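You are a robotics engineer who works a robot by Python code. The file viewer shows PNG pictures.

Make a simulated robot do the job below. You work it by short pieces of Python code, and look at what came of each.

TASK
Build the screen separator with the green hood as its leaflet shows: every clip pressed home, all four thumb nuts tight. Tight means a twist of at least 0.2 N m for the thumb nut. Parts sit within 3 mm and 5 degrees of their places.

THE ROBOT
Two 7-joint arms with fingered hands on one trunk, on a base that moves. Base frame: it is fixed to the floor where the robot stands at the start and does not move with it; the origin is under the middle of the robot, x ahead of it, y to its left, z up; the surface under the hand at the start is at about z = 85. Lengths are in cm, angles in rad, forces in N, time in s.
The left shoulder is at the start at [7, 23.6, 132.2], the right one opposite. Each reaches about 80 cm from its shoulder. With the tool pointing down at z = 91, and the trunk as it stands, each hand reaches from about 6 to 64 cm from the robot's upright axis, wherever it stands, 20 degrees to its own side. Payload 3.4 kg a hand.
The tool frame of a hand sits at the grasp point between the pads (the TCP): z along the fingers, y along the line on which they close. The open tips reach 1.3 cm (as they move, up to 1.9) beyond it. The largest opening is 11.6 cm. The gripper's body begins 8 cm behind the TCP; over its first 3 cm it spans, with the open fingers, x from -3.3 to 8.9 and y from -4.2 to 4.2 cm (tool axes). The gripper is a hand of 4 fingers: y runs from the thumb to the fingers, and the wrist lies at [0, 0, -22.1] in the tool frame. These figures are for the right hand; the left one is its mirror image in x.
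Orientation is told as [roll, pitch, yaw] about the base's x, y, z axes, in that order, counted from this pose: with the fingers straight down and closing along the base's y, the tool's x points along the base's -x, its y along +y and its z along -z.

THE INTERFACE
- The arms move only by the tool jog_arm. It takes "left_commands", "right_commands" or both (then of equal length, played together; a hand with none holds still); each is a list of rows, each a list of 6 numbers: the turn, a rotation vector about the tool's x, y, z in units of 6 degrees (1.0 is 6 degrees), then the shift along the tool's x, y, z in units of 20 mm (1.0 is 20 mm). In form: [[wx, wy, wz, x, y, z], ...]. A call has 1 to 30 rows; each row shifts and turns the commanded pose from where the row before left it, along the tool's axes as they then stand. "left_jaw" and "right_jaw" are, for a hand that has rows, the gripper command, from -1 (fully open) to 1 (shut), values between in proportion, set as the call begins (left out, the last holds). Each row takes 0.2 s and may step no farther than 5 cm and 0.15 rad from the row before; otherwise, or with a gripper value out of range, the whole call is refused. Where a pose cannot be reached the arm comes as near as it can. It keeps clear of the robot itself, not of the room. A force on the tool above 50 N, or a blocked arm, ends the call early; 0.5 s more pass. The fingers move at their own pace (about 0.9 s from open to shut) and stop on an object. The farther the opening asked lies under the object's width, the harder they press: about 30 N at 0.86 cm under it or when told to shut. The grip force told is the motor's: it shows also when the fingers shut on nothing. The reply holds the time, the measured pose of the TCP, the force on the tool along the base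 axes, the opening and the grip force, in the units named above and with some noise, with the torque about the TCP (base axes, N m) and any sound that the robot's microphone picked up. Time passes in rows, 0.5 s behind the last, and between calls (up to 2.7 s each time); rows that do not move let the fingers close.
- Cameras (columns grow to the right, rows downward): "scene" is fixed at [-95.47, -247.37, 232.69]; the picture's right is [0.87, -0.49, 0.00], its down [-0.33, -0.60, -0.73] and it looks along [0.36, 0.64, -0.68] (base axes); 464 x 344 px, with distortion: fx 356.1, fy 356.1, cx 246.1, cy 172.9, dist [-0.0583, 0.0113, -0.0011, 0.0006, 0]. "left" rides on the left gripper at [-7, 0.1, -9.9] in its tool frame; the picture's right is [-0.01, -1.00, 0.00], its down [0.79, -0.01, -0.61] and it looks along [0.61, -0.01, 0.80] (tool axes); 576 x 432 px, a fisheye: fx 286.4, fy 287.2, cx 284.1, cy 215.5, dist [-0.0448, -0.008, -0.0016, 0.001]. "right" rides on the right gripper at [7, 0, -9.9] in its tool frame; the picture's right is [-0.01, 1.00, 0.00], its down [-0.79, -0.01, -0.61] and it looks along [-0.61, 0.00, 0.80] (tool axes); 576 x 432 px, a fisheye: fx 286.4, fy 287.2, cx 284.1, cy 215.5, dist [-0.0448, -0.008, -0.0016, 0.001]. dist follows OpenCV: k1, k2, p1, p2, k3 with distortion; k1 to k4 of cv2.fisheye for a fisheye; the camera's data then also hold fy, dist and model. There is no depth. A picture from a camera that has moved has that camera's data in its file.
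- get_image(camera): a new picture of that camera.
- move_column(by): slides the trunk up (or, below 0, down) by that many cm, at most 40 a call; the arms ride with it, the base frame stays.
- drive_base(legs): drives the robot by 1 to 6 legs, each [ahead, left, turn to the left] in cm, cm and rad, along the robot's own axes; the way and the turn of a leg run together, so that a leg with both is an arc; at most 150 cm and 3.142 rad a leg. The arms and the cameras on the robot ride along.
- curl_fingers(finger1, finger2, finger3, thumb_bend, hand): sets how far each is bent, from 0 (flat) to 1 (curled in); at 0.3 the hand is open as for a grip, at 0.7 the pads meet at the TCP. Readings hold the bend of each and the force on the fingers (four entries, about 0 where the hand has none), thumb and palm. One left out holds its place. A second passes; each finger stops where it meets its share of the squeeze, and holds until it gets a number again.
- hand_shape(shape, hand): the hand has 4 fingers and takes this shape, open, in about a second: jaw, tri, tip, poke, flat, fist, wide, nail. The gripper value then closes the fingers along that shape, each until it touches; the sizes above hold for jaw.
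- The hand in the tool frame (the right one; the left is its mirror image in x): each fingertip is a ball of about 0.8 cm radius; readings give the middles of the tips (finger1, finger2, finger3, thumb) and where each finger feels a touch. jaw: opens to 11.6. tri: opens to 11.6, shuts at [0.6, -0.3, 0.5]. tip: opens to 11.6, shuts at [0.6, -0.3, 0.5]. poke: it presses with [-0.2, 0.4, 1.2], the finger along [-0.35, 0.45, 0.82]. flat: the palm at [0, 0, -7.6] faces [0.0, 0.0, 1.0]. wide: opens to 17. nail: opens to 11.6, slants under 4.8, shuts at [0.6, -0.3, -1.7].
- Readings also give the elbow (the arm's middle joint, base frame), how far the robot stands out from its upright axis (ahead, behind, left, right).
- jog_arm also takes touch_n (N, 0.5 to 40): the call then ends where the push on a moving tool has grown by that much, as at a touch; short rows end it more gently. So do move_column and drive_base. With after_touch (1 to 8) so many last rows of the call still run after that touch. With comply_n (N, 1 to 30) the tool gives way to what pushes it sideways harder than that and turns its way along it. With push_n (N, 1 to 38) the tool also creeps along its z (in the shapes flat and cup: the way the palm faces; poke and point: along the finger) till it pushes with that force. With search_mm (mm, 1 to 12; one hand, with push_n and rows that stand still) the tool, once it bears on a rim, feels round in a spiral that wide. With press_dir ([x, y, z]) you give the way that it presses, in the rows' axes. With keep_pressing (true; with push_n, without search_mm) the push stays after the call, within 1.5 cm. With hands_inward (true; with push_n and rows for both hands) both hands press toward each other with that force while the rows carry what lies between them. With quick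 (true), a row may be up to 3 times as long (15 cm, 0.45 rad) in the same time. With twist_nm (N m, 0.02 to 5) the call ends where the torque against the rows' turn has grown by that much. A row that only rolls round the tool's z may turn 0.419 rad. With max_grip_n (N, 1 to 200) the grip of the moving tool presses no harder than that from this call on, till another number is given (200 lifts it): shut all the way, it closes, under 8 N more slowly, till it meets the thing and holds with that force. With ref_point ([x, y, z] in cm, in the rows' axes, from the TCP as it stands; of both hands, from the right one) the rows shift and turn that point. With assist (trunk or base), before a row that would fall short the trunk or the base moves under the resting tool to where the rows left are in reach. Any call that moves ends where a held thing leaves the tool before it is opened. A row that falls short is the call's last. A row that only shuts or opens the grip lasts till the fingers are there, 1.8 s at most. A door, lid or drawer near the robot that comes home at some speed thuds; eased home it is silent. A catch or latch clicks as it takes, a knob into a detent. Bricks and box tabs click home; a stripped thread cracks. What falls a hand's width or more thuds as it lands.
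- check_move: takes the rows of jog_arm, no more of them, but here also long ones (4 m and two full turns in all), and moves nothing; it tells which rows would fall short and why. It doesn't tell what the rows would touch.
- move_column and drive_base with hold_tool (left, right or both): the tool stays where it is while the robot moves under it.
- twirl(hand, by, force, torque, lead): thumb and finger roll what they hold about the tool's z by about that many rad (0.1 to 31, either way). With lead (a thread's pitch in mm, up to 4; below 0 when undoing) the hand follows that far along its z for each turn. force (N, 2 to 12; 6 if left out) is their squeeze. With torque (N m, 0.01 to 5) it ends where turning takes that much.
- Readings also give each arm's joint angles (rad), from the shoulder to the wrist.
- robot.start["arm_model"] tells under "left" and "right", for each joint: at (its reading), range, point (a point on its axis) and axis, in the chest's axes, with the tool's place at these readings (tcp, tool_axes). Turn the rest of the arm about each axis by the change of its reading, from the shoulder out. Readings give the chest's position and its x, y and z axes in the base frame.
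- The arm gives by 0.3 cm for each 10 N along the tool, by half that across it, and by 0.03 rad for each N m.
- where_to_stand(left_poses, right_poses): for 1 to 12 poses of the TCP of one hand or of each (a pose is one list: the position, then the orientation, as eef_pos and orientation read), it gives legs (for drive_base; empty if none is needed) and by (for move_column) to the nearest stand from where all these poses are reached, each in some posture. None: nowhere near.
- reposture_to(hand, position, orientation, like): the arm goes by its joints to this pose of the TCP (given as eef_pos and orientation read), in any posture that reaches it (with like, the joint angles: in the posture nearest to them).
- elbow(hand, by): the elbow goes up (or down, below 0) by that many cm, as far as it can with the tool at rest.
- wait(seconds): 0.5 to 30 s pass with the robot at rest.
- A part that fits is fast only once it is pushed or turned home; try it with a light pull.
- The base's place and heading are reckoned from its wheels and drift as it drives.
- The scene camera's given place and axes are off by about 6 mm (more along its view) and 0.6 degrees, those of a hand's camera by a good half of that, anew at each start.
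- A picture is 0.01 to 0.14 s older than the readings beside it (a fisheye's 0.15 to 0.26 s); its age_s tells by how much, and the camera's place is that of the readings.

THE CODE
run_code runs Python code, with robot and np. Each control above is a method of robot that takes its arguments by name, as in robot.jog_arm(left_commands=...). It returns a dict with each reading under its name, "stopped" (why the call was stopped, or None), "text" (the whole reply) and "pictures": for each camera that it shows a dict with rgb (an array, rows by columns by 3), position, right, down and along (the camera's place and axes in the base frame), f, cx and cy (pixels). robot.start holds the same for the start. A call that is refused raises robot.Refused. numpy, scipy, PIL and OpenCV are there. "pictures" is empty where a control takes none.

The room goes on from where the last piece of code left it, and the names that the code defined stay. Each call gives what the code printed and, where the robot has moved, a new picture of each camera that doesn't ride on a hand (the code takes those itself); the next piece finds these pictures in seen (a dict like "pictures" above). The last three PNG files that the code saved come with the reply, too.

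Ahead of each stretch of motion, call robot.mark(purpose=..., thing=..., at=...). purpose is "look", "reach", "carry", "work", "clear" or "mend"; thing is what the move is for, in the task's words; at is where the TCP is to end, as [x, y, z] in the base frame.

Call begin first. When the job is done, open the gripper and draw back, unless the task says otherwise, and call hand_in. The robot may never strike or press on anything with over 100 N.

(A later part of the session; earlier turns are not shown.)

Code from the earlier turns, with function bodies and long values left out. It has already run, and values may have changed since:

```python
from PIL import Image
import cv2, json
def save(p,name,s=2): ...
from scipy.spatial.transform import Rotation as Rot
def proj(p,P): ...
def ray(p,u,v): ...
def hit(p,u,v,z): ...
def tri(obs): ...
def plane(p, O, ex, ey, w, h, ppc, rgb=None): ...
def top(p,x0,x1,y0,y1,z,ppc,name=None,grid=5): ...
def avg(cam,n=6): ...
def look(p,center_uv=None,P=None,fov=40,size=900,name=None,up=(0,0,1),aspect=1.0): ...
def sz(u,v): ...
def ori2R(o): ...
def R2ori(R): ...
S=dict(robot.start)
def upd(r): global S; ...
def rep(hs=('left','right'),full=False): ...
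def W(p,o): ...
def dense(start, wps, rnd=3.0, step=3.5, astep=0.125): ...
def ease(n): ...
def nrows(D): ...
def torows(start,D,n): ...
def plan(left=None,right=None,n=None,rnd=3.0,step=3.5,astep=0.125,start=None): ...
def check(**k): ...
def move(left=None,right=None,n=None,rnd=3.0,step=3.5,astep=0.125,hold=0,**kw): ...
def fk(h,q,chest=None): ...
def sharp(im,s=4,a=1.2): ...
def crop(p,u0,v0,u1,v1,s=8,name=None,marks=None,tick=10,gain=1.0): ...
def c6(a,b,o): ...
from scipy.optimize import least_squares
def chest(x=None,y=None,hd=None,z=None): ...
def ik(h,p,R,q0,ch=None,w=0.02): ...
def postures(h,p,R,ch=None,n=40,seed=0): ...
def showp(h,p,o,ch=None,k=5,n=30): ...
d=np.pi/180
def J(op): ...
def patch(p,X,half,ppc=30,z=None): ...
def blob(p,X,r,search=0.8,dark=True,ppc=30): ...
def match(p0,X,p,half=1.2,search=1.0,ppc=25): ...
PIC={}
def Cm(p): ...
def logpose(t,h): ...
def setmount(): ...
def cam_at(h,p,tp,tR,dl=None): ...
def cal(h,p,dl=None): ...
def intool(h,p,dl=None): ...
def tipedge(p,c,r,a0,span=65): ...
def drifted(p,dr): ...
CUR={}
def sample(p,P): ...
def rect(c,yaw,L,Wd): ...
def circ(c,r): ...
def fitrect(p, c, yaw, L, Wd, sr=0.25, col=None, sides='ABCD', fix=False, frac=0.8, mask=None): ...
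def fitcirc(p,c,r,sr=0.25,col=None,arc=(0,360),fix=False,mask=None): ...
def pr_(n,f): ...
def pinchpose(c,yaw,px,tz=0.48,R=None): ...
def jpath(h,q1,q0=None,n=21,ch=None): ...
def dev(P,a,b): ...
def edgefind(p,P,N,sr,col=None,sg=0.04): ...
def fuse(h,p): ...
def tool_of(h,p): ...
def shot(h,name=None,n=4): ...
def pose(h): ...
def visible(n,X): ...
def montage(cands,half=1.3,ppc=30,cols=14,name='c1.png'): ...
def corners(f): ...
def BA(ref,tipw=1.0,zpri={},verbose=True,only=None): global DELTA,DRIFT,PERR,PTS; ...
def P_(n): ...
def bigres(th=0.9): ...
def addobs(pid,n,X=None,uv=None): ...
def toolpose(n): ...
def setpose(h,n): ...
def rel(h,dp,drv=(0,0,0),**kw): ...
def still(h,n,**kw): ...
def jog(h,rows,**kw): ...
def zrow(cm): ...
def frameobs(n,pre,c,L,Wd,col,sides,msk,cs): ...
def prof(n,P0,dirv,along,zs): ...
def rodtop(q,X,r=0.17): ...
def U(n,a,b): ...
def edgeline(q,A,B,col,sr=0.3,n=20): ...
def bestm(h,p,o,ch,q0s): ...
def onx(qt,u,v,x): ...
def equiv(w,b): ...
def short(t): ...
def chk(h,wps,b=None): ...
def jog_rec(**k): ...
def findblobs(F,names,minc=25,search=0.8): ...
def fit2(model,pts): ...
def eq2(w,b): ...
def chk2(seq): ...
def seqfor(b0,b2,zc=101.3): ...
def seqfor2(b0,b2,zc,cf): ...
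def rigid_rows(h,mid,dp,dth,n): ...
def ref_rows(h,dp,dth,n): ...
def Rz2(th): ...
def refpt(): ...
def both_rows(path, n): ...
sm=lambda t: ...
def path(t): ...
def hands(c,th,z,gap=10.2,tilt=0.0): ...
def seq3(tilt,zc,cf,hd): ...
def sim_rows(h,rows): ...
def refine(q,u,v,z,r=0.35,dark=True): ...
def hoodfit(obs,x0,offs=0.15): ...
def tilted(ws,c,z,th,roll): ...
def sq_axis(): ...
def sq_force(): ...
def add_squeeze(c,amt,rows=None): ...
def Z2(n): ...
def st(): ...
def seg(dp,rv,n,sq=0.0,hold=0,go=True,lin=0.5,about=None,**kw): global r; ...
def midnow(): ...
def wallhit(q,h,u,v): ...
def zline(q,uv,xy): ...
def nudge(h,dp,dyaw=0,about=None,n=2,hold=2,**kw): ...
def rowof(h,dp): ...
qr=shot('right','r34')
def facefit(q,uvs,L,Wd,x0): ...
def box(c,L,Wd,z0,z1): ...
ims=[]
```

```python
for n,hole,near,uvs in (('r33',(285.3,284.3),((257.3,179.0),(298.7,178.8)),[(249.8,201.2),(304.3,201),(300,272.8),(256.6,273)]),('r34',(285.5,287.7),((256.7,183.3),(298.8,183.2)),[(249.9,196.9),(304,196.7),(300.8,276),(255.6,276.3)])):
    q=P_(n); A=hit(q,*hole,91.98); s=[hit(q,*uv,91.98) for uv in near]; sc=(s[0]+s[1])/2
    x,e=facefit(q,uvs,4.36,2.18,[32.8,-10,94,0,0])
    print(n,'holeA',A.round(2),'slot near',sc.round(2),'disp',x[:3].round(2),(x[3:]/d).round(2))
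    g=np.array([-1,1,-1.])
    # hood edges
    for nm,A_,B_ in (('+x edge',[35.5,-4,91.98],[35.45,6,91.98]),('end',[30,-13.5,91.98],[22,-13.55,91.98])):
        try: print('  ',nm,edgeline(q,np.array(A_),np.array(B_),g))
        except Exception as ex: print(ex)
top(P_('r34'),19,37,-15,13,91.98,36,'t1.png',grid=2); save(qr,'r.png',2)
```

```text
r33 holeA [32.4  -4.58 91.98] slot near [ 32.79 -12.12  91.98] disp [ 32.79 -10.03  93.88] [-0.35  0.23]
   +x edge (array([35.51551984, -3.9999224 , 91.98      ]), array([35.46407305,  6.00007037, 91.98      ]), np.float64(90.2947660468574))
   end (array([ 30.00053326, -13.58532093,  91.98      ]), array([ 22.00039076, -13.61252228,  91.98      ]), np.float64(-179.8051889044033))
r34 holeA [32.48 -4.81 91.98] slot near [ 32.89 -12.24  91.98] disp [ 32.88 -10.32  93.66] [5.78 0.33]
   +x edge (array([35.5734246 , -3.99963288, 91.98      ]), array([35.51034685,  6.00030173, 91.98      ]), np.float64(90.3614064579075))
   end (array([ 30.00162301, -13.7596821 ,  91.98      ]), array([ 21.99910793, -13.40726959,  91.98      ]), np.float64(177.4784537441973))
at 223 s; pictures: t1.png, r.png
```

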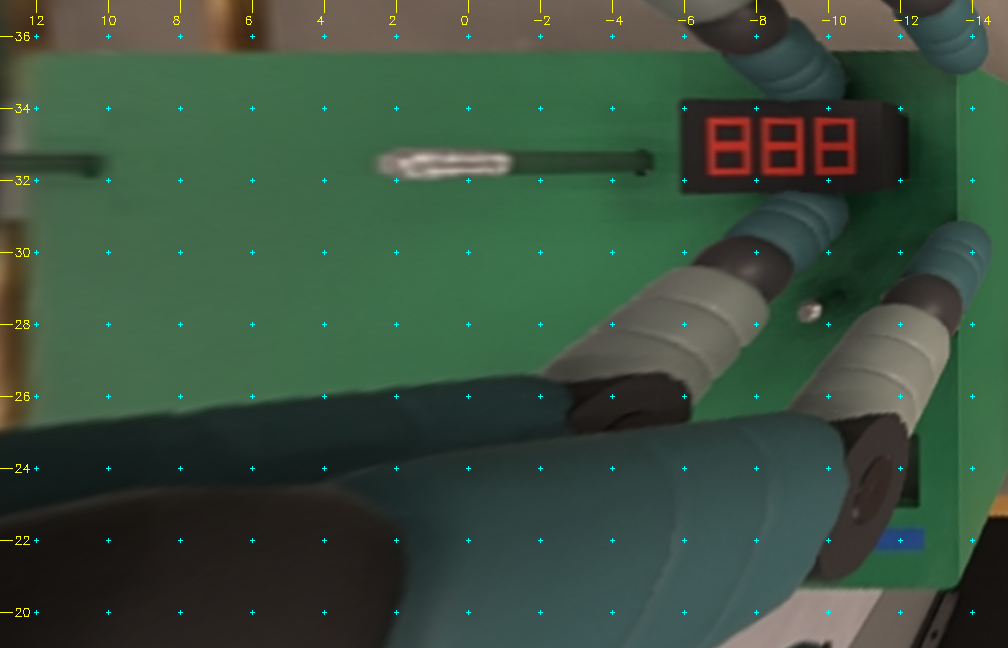

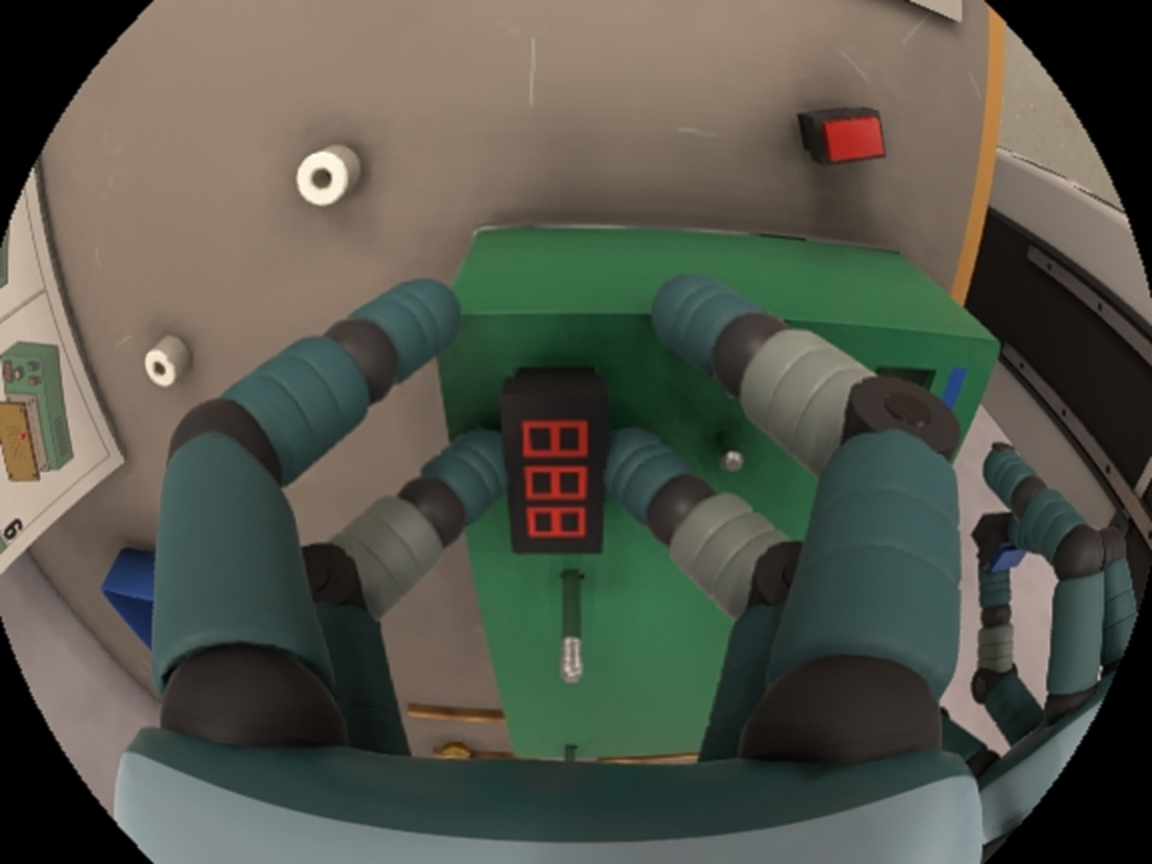

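```python
rows=[rowof('right',[0,-0.1,0.1]),rowof('right',[0,-0.1,0.02]),rowof('right',[0,-0.08,0]),rowof('right',[0,-0.04,0])]+[[0]*6]*3
r=jog('right',rows); rep(['right']); print(r.get('right_mean force'))
qr=shot('right','r35'); crop(qr,230,165,330,295,7,'c1.png',gain=2.0); print(pose('right')[0])
```

```text
t 224.6 stopped: None base [4.13, -7.31, 0.06] chest z 135.8 out [35.0, 26.3, 37.2, 43.0]
right [32.77, -12.48, 93.65] [0.0, -0.002, 1.585] F [0.5, 2.1, 1.0] M [0.05, 0.02, -0.03] open 3.75 grip 9.4 
   q [0.983, 0.6, -1.726, 2.105, -2.244, 1.424, 1.639] elb [33.09, -42.59, 121.93] ff [0.1, 9.5, 9.3, 0.0, 0.0, 0.1]
  > left_touch: [-, [1.91, 0.79, 0.38], [1.85, -0.84, 0.38], -]
  > right_touch: [-, [-1.93, 0.99, 0.4], [-1.88, -1.21, 0.35], -]
  > right joints allow a turn about the tool's z of: [1.92, -5.061]
  > stops so far: 3, the hardest at 53 N
[0.17, 1.52, 0.24]
[ 32.7834511  -12.51842556  93.6611815 ]
at 225 s; pictures: scene, c1.png
```

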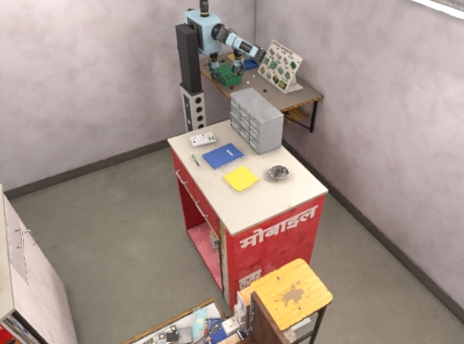

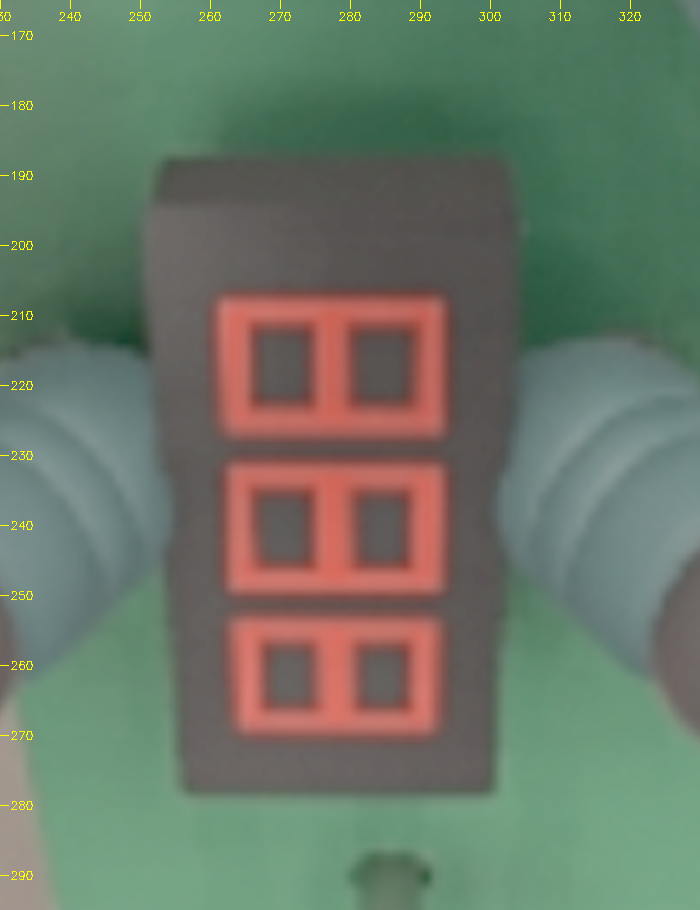

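```python
x,e=facefit(qr,[(250.6,194.3),(304.2,194.2),(300.8,278.3),(255.8,278.5)],4.36,2.18,[32.8,-10,94,0,0]); print(x[:3].round(2),(x[3:]/d).round(1),e.round(1))
th=x[3]; Rx=Rot.from_euler('x',th).as_matrix()
print('near bottom',(x[:3]+Rx@[0,-1.97,-1.88]).round(2),'far bottom',(x[:3]+Rx@[0,1.97,-1.88]).round(2),'holeA',hit(qr,285.5,290.3,91.98).round(2))
pt,Rt=pose('right'); o=np.array([32.85,hit(qr,285.5,290.3,91.98)[1]-7.45,91.98]); print(o)
Q=Rot.from_euler('x',-(th-1.0*d)).as_matrix()
tg=(o+Q@(pt-o),Q@Rt); print(tg[0]-pt)
r=move(right=[tg],n=6,hold=2,touch_n=4); rep(['right']); print(r.get('right_mean force'))
qr=shot('right','r36'); crop(qr,230,165,330,295,7,'c1.png',gain=2.0); print(pose('right')[0])
```

```text
[ 32.8  -10.57  93.73] [10.8  0.2] [-0.  -0.  -0.1  0.1  0.1  0.2 -0.  -0.2]
near bottom [ 32.8  -12.15  91.52] far bottom [32.8  -8.28 92.25] holeA [32.42 -4.68 91.98]
[ 32.85       -12.12702793  91.98      ]
[0.         0.29091826 0.04203272]
t 226.6 stopped: stopped in row 7 (right hand): the force on the tool changed by as much as was asked; the commanded pose now lies on the row's line, as far along as the tool got base [4.13, -7.31, 0.06] chest z 135.69 out [36.1, 26.3, 37.1, 39.0]
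right [32.81, -12.07, 93.84] [-0.001, 0.152, 1.589] F [0.0, -0.4, 1.7] M [0.02, 0.01, -0.03] open 3.75 grip 9.5 
   q [1.0, 0.45, -1.737, 2.011, -2.201, 1.592, 1.688] elb [34.44, -38.69, 121.31] ff [0.1, 9.7, 9.2, 0.1, 0.0, 0.2]
  > left_touch: [-, [1.89, 0.81, 0.39], [1.87, -0.86, 0.51], -]
  > right_touch: [-, [-1.91, 1.05, 0.41], [-1.85, -1.1, 0.43], -]
  > right joints allow a turn about the tool's z of: [1.745, -4.887]
  > stops so far: 3, the hardest at 53 N
  > stopped in row 7 (right hand): the force on the tool changed by as much as was asked; the commanded pose now lies on the row's line, as far along as the tool got
None
[ 32.769169   -12.16223323  93.80028819]
at 227 s; pictures: scene, c1.png
```

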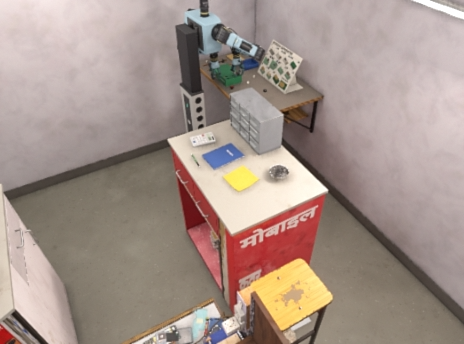

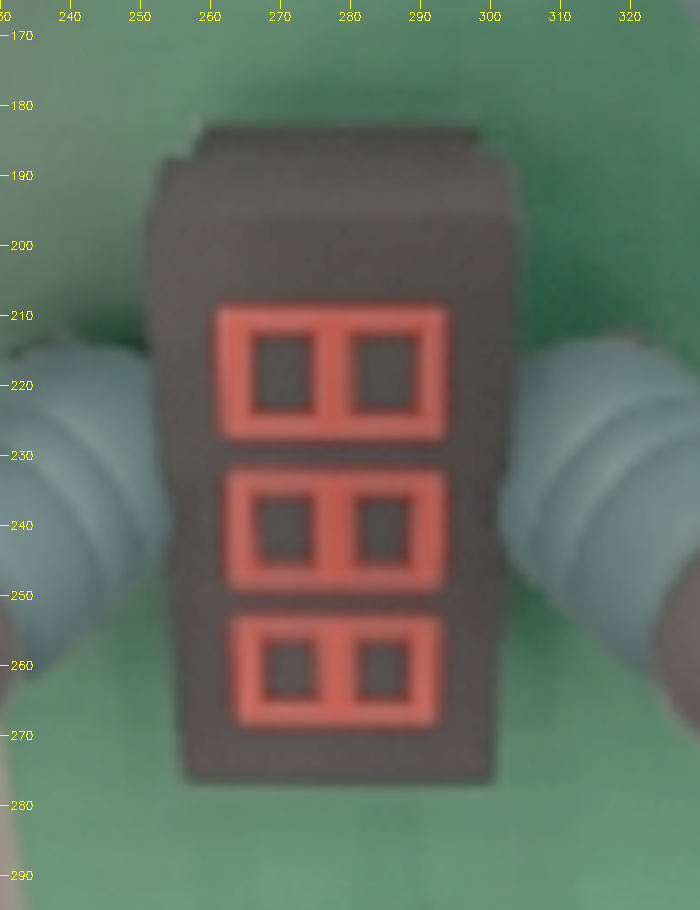

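```python
x,e=facefit(qr,[(250.7,195.9),(304.3,195.7),(300.7,277),(256.2,277.1)],4.36,2.18,[32.8,-10,94,0,0]); print(x[:3].round(2),(x[3:]/d).round(1),e.round(1))
th=x[3]; Rx=Rot.from_euler('x',th).as_matrix()
print('near bottom',(x[:3]+Rx@[0,-1.97,-1.88]).round(2),'far bottom',(x[:3]+Rx@[0,1.97,-1.88]).round(2),'slot near',hit(qr,278,183.2,91.98).round(2))
save(qr,'r.png',2)
ql=shot('left','l65'); save(ql,'l.png',2); print(proj(ql,np.array([[32,-10,92.5]])))
```

```text
[ 32.78 -10.17  93.5 ] [-0.6  0.4] [-0.  -0.1 -0.1  0.1  0.1  0.2  0.  -0.2]
near bottom [ 32.78 -12.16  91.64] far bottom [32.78 -8.22 91.6 ] slot near [ 32.81 -12.26  91.98]
[[ 425.48216321 -115.20359801]]
at 227 s; pictures: r.png, l.png
```

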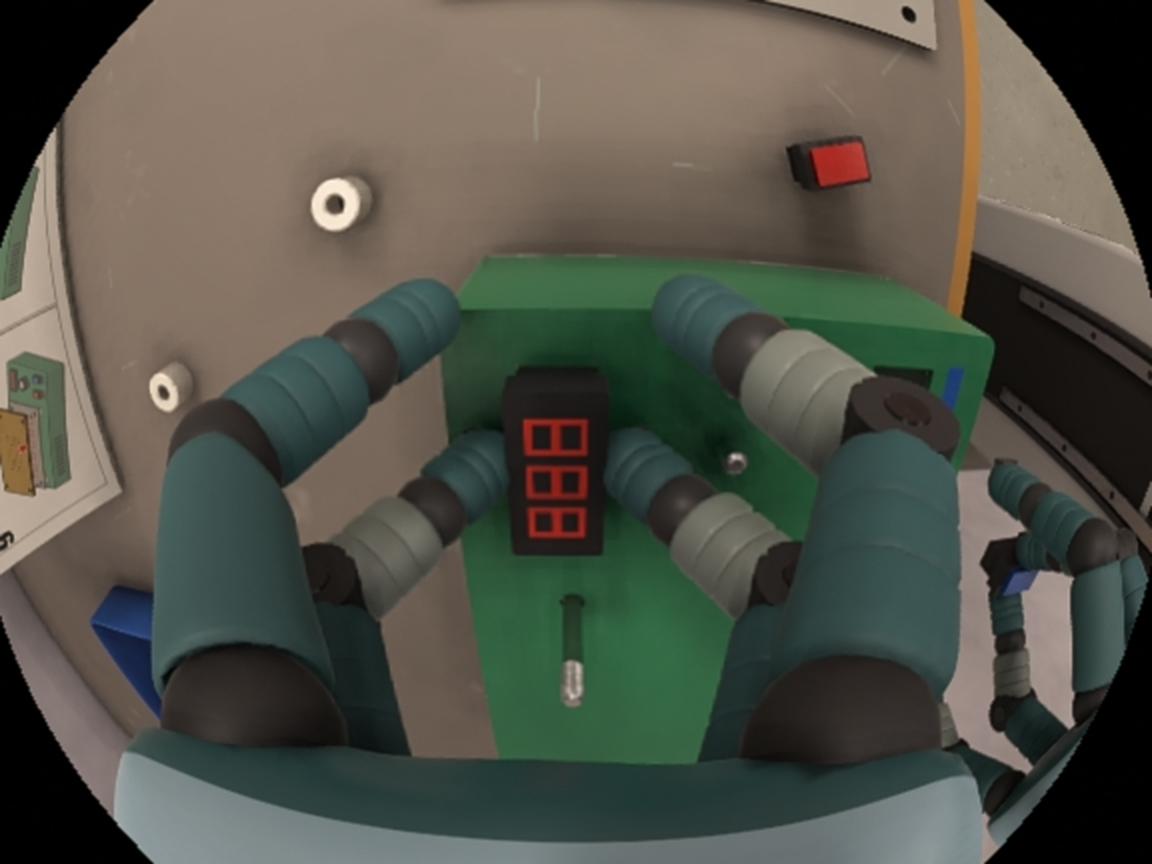

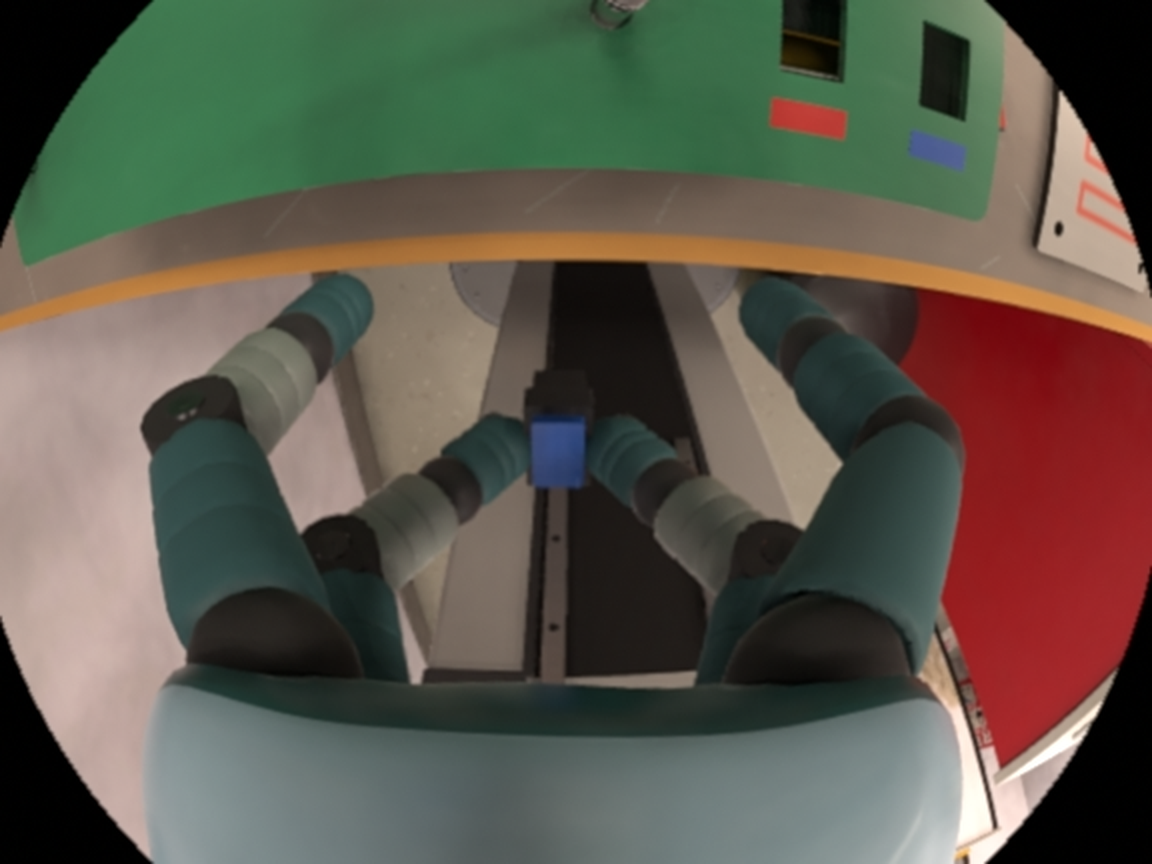

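```python
def down_tool(h): return [float(x) for x in pose(h)[1].T@[0,0,-1.]]
r=still('right',8,push_n=8,press_dir=down_tool('right')); rep(['right']); print(r.get('right_mean force'),r.get('heard'))
qr=shot('right','r37'); crop(qr,230,165,330,295,7,'c1.png',gain=2.0); print(pose('right')[0])
```

```text
t 228.4 stopped: None base [4.13, -7.31, 0.06] chest z 135.7 out [36.0, 26.3, 37.1, 39.1]
right [32.8, -12.07, 93.8] [-0.001, 0.146, 1.587] F [-0.6, -2.2, 9.2] M [0.14, 0.0, -0.04] open 3.75 grip 12.9 
   q [0.998, 0.456, -1.737, 2.012, -2.204, 1.587, 1.686] elb [34.39, -38.64, 121.43] ff [0.0, 13.0, 13.2, 0.0, 0.0, 0.1]
  > left_touch: [-, [1.93, 0.73, 0.42], [1.91, -0.72, 0.4], -]
  > right_touch: [-, [-2.03, 1.17, 0.58], [-2.02, -1.29, 0.58], -]
  > right joints allow a turn about the tool's z of: [1.745, -4.887]
  > stops so far: 3, the hardest at 53 N
[0.06, -1.53, 6.07] None
[ 32.74331916 -12.09569708  93.79085752]
at 228 s; pictures: scene, c1.png
```

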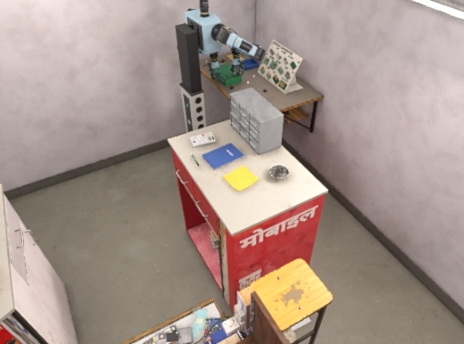

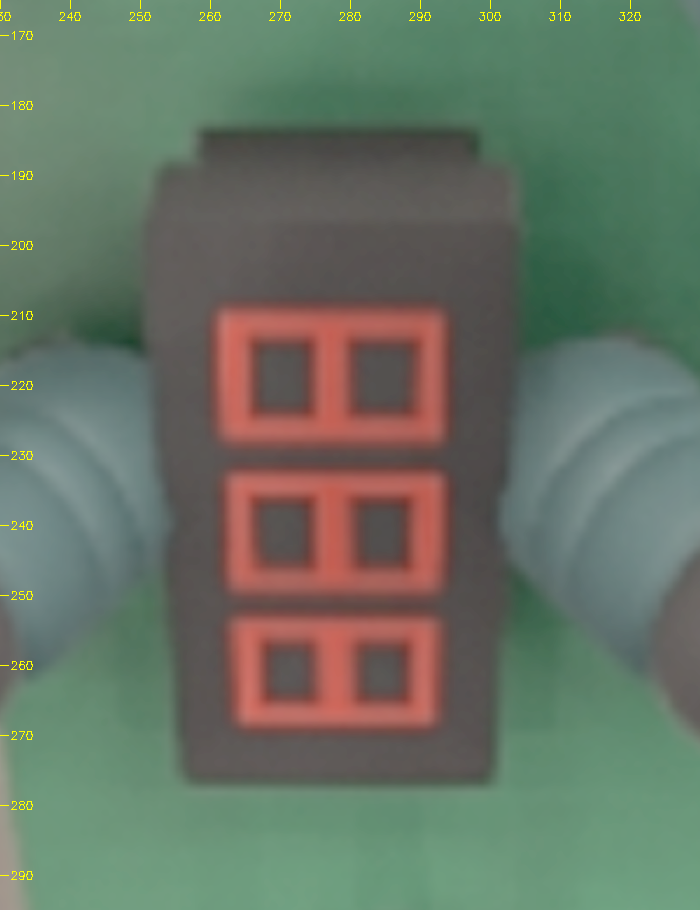

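```python
rows=[rowof('right',[0,-0.03,0.25]),[0]*6,rowof('right',[0,0,0.7]),rowof('right',[0,0,0.8])]
r=jog('right',rows+[[0]*6],right_jaw=1-3.6/8.5); rep(['right'])
qr=shot('right','r38'); crop(qr,230,135,330,265,7,'c1.png',gain=2.0); print(pose('right')[0]); save(qr,'r.png',2)
```

```text
t 229.9 stopped: None base [4.13, -7.31, 0.06] chest z 135.69 out [36.3, 26.3, 37.2, 39.2]
right [32.93, -12.21, 95.22] [0.001, 0.15, 1.586] F [1.1, -0.2, 0.5] M [-0.03, 0.0, -0.04] open 3.6 grip 0.1 
   q [1.018, 0.463, -1.714, 2.044, -2.175, 1.62, 1.693] elb [34.79, -39.08, 121.82] ff [0.0, 0.0, 0.0, 0.1, 0.0, 0.0]
  > left_touch: [-, [1.86, 0.8, 0.38], [1.89, -0.76, 0.34], -]
  > right joints allow a turn about the tool's z of: [1.745, -4.887]
  > stops so far: 3, the hardest at 53 N
[ 32.91348706 -12.23190936  95.16280477]
at 230 s; pictures: scene, c1.png, r.png
```

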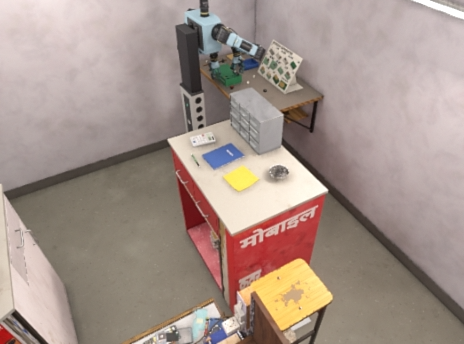

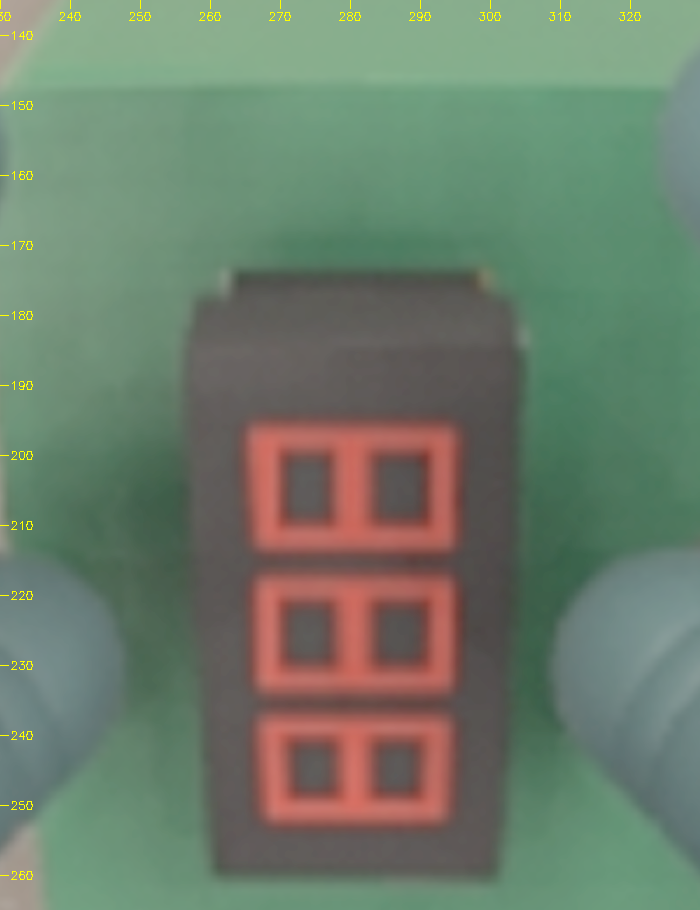

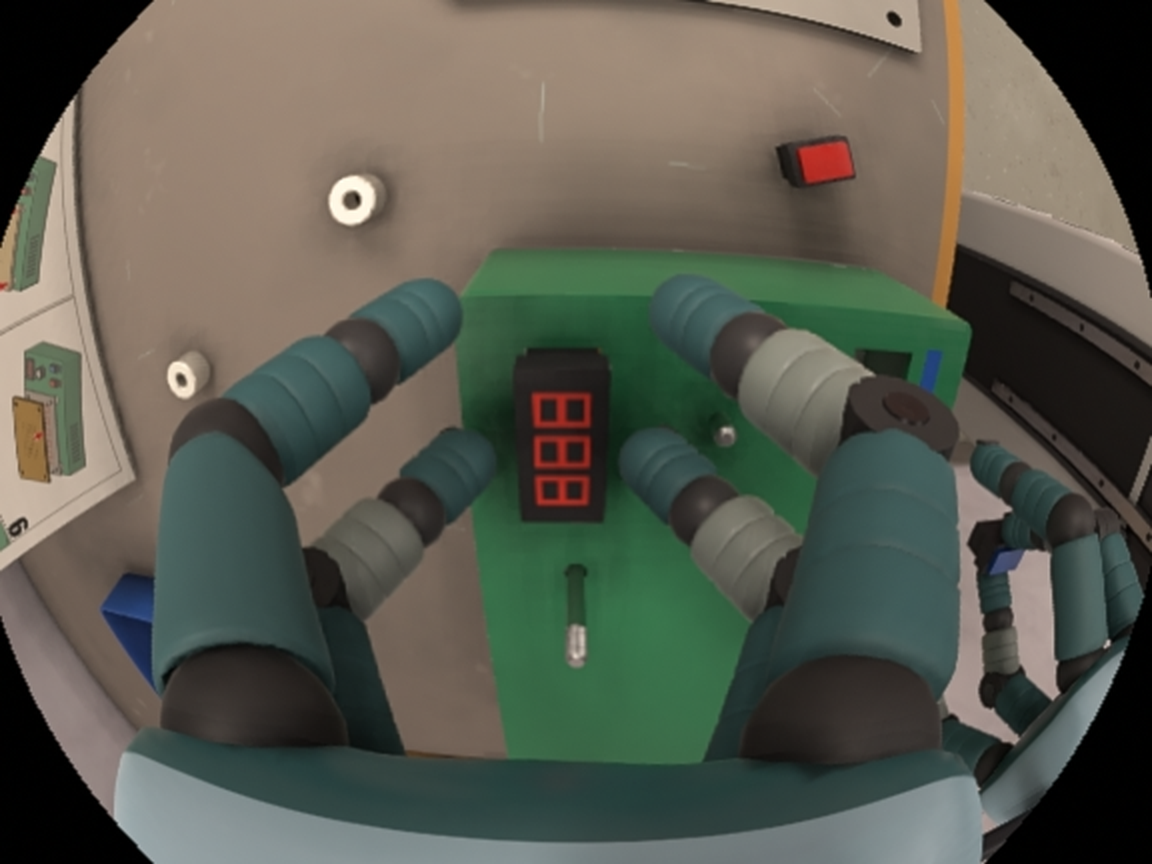

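```python
r=jog('right',[rowof('right',[-0.1,0.12,0])]+[[0]*6]*11,right_jaw=1.0,max_grip_n=15,push_n=22,press_dir=down_tool('right')); rep(['right']); print(r.get('right_mean force'),r.get('heard'))
qr=shot('right','r39'); print(pose('right')[0]); save(qr,'r.png',2)
```

```text
t 232.7 stopped: None base [4.13, -7.32, 0.06] chest z 135.74 out [36.0, 26.3, 37.1, 39.3]
right [32.82, -12.18, 94.29] [-0.007, 0.142, 1.584] F [1.6, -6.1, 18.6] M [0.31, -0.07, -0.07] open 0.01 grip 15.1 
   q [1.004, 0.459, -1.726, 2.025, -2.201, 1.595, 1.689] elb [34.67, -38.67, 121.58] ff [0.0, 19.5, 22.3, 0.0, 0.0, 0.0]
  > left_touch: [-, [1.96, 0.76, 0.41], [1.88, -0.79, 0.38], -]
  > right_touch: [-, [-1.77, 1.14, 1.22], [-2.06, -1.07, 1.21], -]
  > right joints allow a turn about the tool's z of: [1.745, -4.887]
  > heard: snap
  > stops so far: 3, the hardest at 53 N
[0.65, -1.68, 5.98] snap
[ 32.83872505 -12.14094299  94.38845676]
at 233 s; pictures: scene, r.png
```

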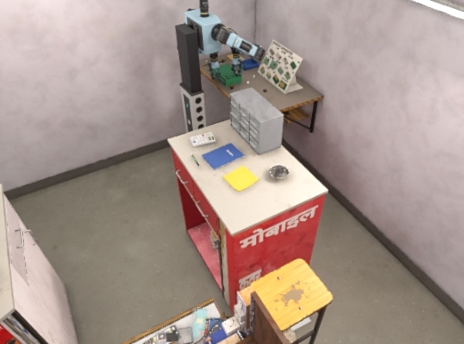

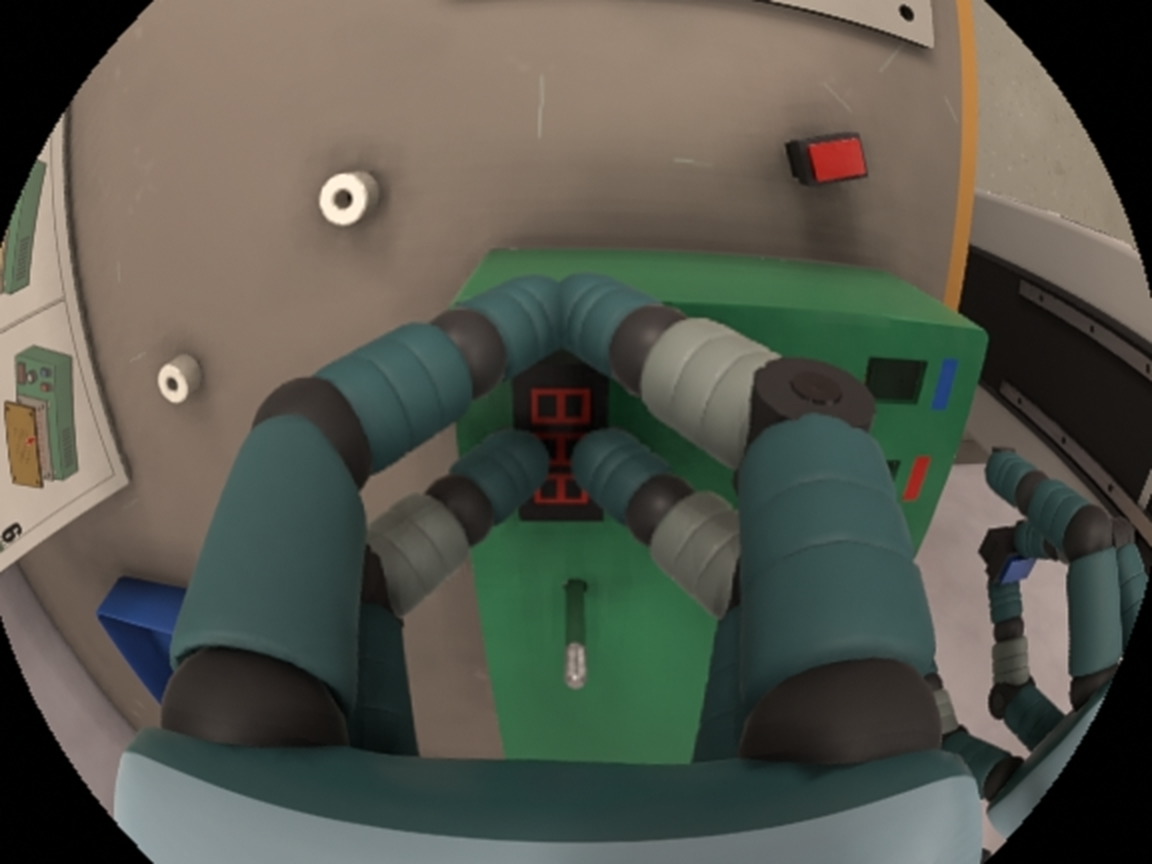

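```python
kc=np.array([44.9,-34.72,86.9])
pt,Rt=pose('right'); CUR['right']=(pt+np.array([-0.05,0.15,-0.5]),ori2R([0,0.15,1.587]),S['time'])
robot.mark(purpose='clear',thing='display',at=[33,-12.3,95.5])
r=move(right=[(pt+[0.1,0,1.2],ori2R([0,0.13,1.587]))],n=2)
robot.mark(purpose='reach',thing='knob',at=[44.9,-36.6,86.8])
wr=[W([38,-19,95.5],[0,0.03,90*d]),W([44.5,-35,92],[0,0,90*d]),pinchpose([44.9,-34.72,89.3],90*d,-1.9,0.45)]
print(chk('right',wr+[pinchpose([44.9,-34.72,86.3],90*d,-1.9,0.45)]))
r=move(right=wr,rnd=4,step=3.5,hold=2,right_jaw=1-4.2/8.5,max_grip_n=200); rep(['right'])
qr=shot('right','r40'); save(qr,'r.png',2); crop(qr,240,150,320,240,10,'c1.png',gain=1.6); print(pose('right')[0])
```

```text
OK
t 236.3 stopped: None base [4.13, -7.31, 0.06] chest z 135.76 out [45.9, 26.3, 37.1, 54.0]
right [45.23, -36.71, 89.87] [0.001, -0.006, 1.576] F [-0.3, -0.1, 0.0] M [0.0, 0.0, -0.05] open 4.16 grip 0.1 
   q [1.009, 1.143, -1.655, 1.777, -1.958, 1.045, 0.805] elb [25.19, -53.59, 128.19] ff [0.1, 0.1, 0.0, 0.1, 0.0, 0.0]
  > left_touch: [-, [1.88, 0.77, 0.4], [1.91, -0.76, 0.49], -]
  > right joints allow a turn about the tool's z of: [2.269, -3.84]
  > stops so far: 3, the hardest at 53 N
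[ 45.24652297 -36.66471925  89.85638636]
at 236 s; pictures: scene, r.png, c1.png
```

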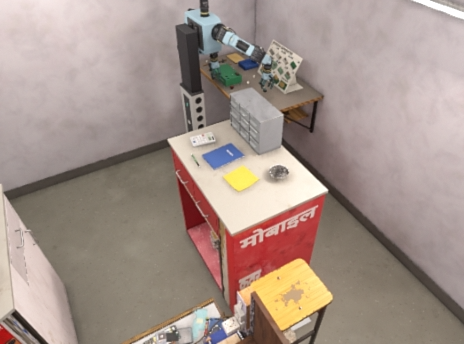

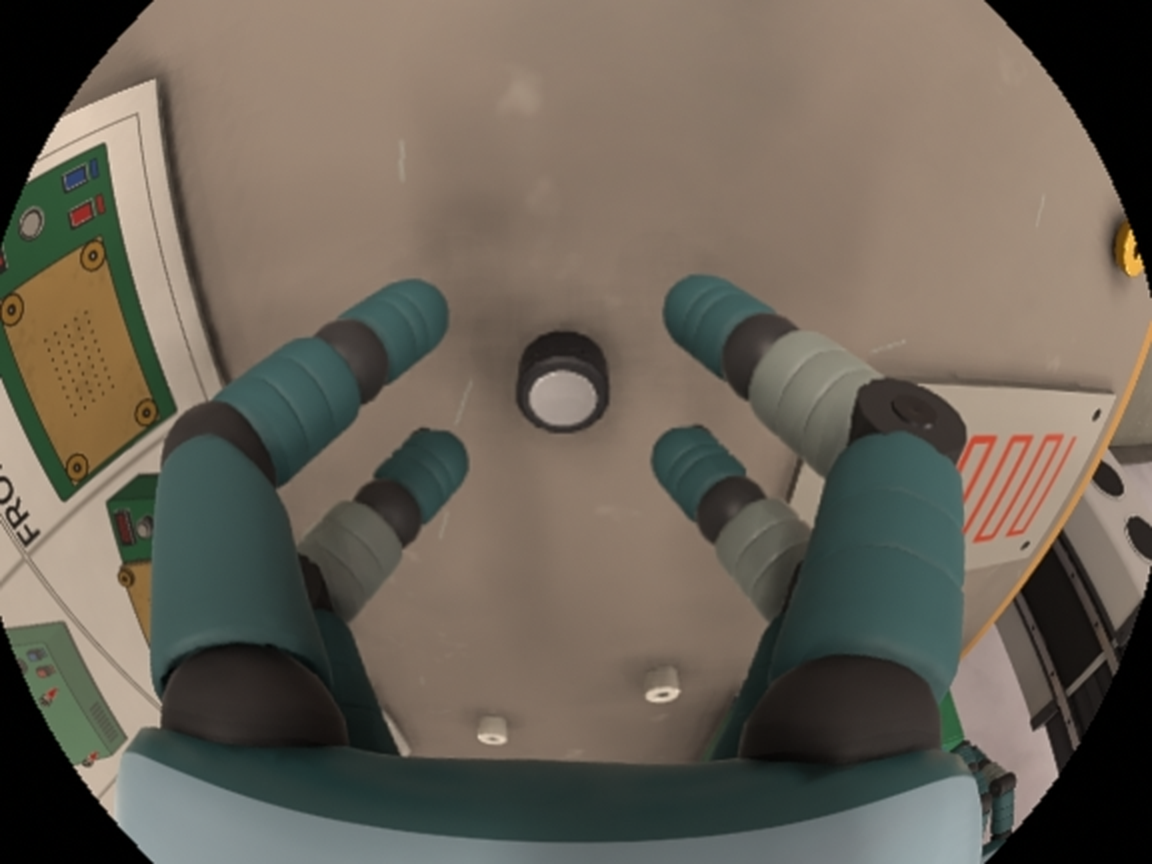

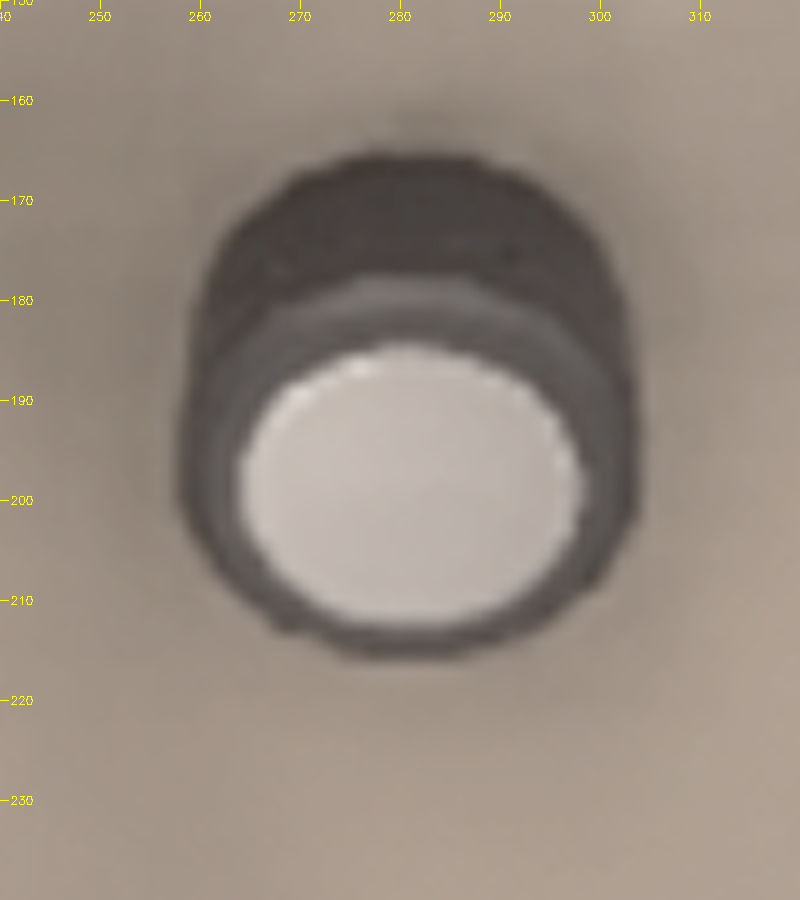

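```python
b=hit(qr,280.7,165.2,85.05); print('near foot',b.round(2))
for zt in (86.6,86.7,86.8,86.9,87.0):
    f=fitcirc(qr,hit(qr,281,198.5,zt),0.9,col=np.array([1,1,1.])); w=np.linalg.norm(hit(qr,258,196,zt-0.25)-hit(qr,304,196,zt-0.25))
    print(zt,f['c'].round(2),round(f['r'],2),'dia',round(w,2),'foot+r',round(b[1]+w/2,2))
```

```text
near foot [ 45.2  -35.83  85.05]
86.6 [ 45.18 -34.6   86.6 ] 0.9 dia 2.49 foot+r -34.58
86.7 [ 45.18 -34.67  86.7 ] 0.89 dia 2.47 foot+r -34.59
86.8 [ 45.18 -34.74  86.8 ] 0.88 dia 2.45 foot+r -34.6
86.9 [ 45.18 -34.81  86.9 ] 0.88 dia 2.43 foot+r -34.61
87.0 [ 45.18 -34.88  87.  ] 0.87 dia 2.41 foot+r -34.62
at 236 s; pictures: none, as the robot has not moved
```

```python
tg=pinchpose([45.18,-34.6,86.1],90.3*d,-1.9,0.45)
r=move(right=[tg],n=3,hold=1); qr=shot('right','r41'); print(pose('right')[0],tg[0])
crop(qr,230,170,330,270,9,'c1.png',gain=1.6,marks=[circ(np.array([45.18,-34.6,86.6]),0.9)])
f=fitcirc(qr,[45.18,-34.6,86.6],0.9,col=np.array([1,1,1.])); pt,Rt=pose('right'); kin=Rt.T@(f['c']-pt); print('knob top in tool',kin.round(2))
if abs(kin[0]+1.9)<0.15 and abs(kin[1])<0.3 and -0.3<kin[2]<0.15:
    r=upd(robot.curl_fingers(hand='right',finger2=0.75,finger3=0.75)); rep(['right'])
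    qr=shot('right','r42'); crop(qr,230,170,330,270,9,'c2.png',gain=1.6)
```

```text
[ 45.07156481 -36.71217638  86.38314633] [ 45.18994833 -36.49997396  86.55      ]
knob top in tool [-1.85 -0.11 -0.21]
t 238.4 stopped: None base [4.13, -7.31, 0.06] chest z 135.76 out [45.5, 26.3, 37.1, 53.1]
right [45.04, -36.71, 86.44] [0.0, -0.006, 1.575] F [-1.2, 0.2, 1.0] M [0.01, 0.0, -0.01] open 4.22 grip 9.3 
   q [0.949, 1.079, -1.672, 1.679, -1.986, 0.974, 0.801] elb [26.09, -52.74, 126.6] ff [0.0, 9.2, 9.2, 0.0, 0.0, 0.0]
  > left_touch: [-, [1.95, 0.81, 0.39], [1.84, -0.78, 0.34], -]
  > right_touch: [-, [-1.98, 1.11, 0.26], [-1.9, -1.27, 0.5], -]
  > stops so far: 3, the hardest at 53 N
at 238 s; pictures: scene, c1.png, c2.png
```

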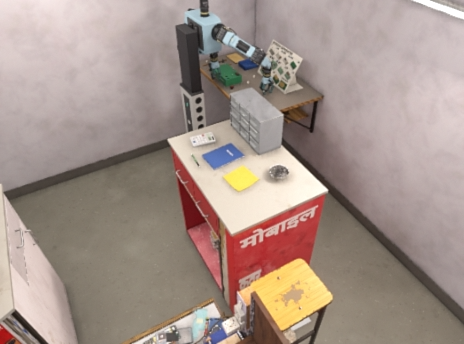

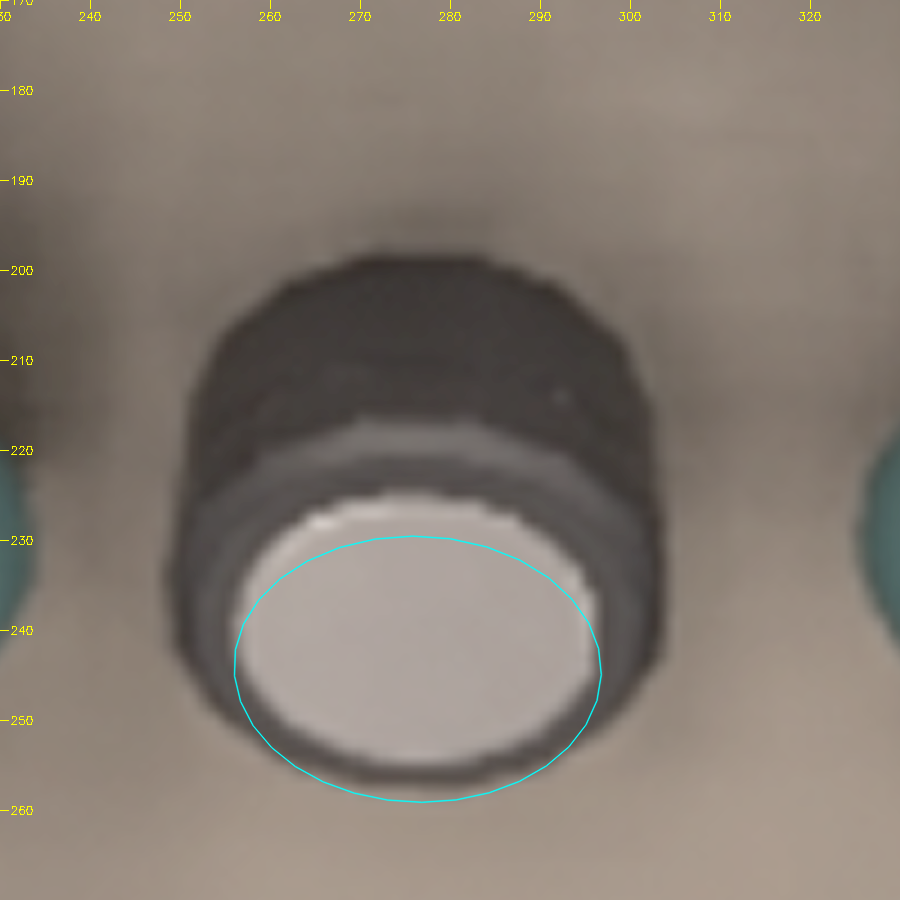

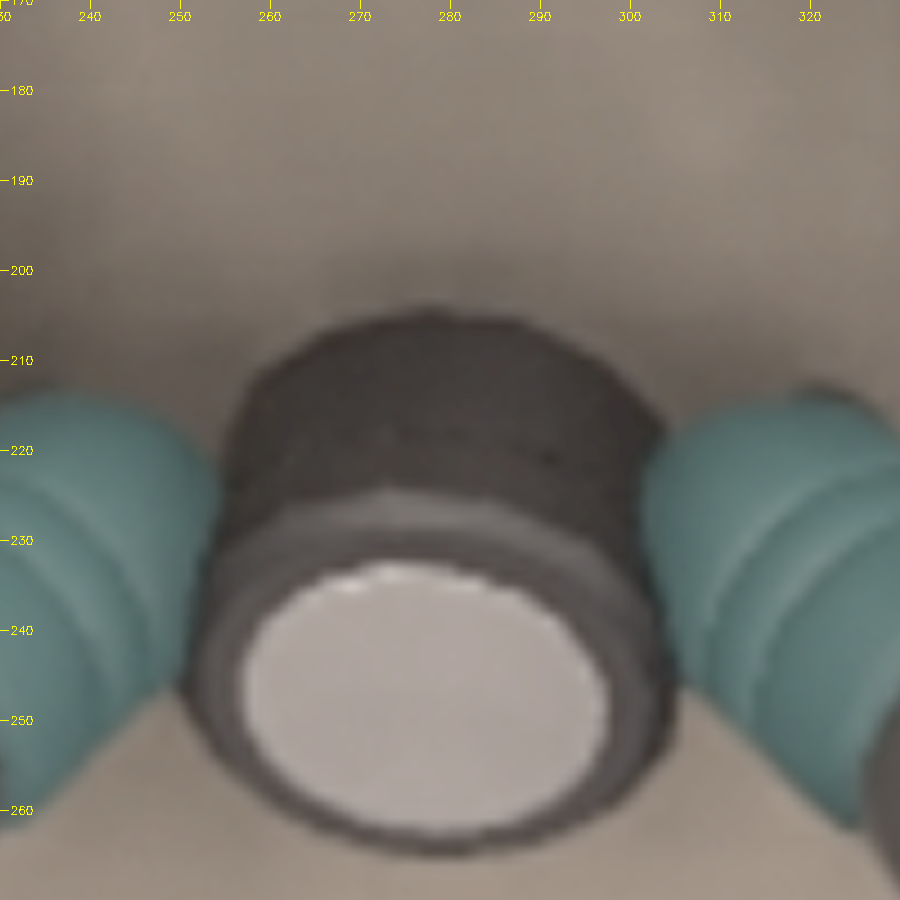

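```python
from scipy import ndimage as ndi
def contour(q,u0,v0,u1,v1,thr,sign=1,seed=None,s=8):
    im=crop(q,u0,v0,u1,v1,s,None,tick=0).astype(np.float32).mean(2); m=(im>thr) if sign>0 else (im<thr)
    lab,n=ndi.label(m); k=lab[int((seed[1]-v0)*s),int((seed[0]-u0)*s)]; m=ndi.binary_fill_holes(lab==k)
    c=max(cv2.findContours(m.astype(np.uint8),cv2.RETR_EXTERNAL,cv2.CHAIN_APPROX_NONE)[0],key=len)[:,0,:]
    return c[::6]/s+[u0,v0]
def circfit3(q,pts,r,x0,freer=False):
    D=np.array([ray(q,*p) for p in pts])
    def f(x):
        n=Rot.from_euler('xy',x[3:5]).as_matrix()[:,2]; t=((x[:3]-q['position'])@n)/(D@n); P=q['position']+t[:,None]*D
        return np.linalg.norm(P-x[:3],axis=1)-r
    s=least_squares(f,x0); return s.x,np.abs(s.fun).mean()
for n,seed in (('r41',(276,240)),('r42',(277,247))):
    q=P_(n); print(q['rgb'][seed[1],seed[0]],q['rgb'][seed[1]-19,seed[0]])
    pts=contour(q,245,215,310,275,float(q['rgb'][seed[1],seed[0]].mean()+q['rgb'][seed[1]-19,seed[0]].mean())/2,1,seed)
    x,e=circfit3(q,pts,0.88,[45.1,-34.7,86.6,0,0]); print(n,x[:3].round(2),(x[3:]/d).round(1),round(e,3))
q2=shot('right','r43'); crop(q2,230,170,330,270,9,'c2.png',gain=2.2);
```

```text
[139 126 119] [52 47 45]
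r41 [ 45.19 -34.75  86.47] [0.5 0.5] 0.007
[137 124 117] [74 70 65]
r42 [ 45.13 -34.46  86.65] [0.7 4.8] 0.007
at 238 s; pictures: c2.png
```

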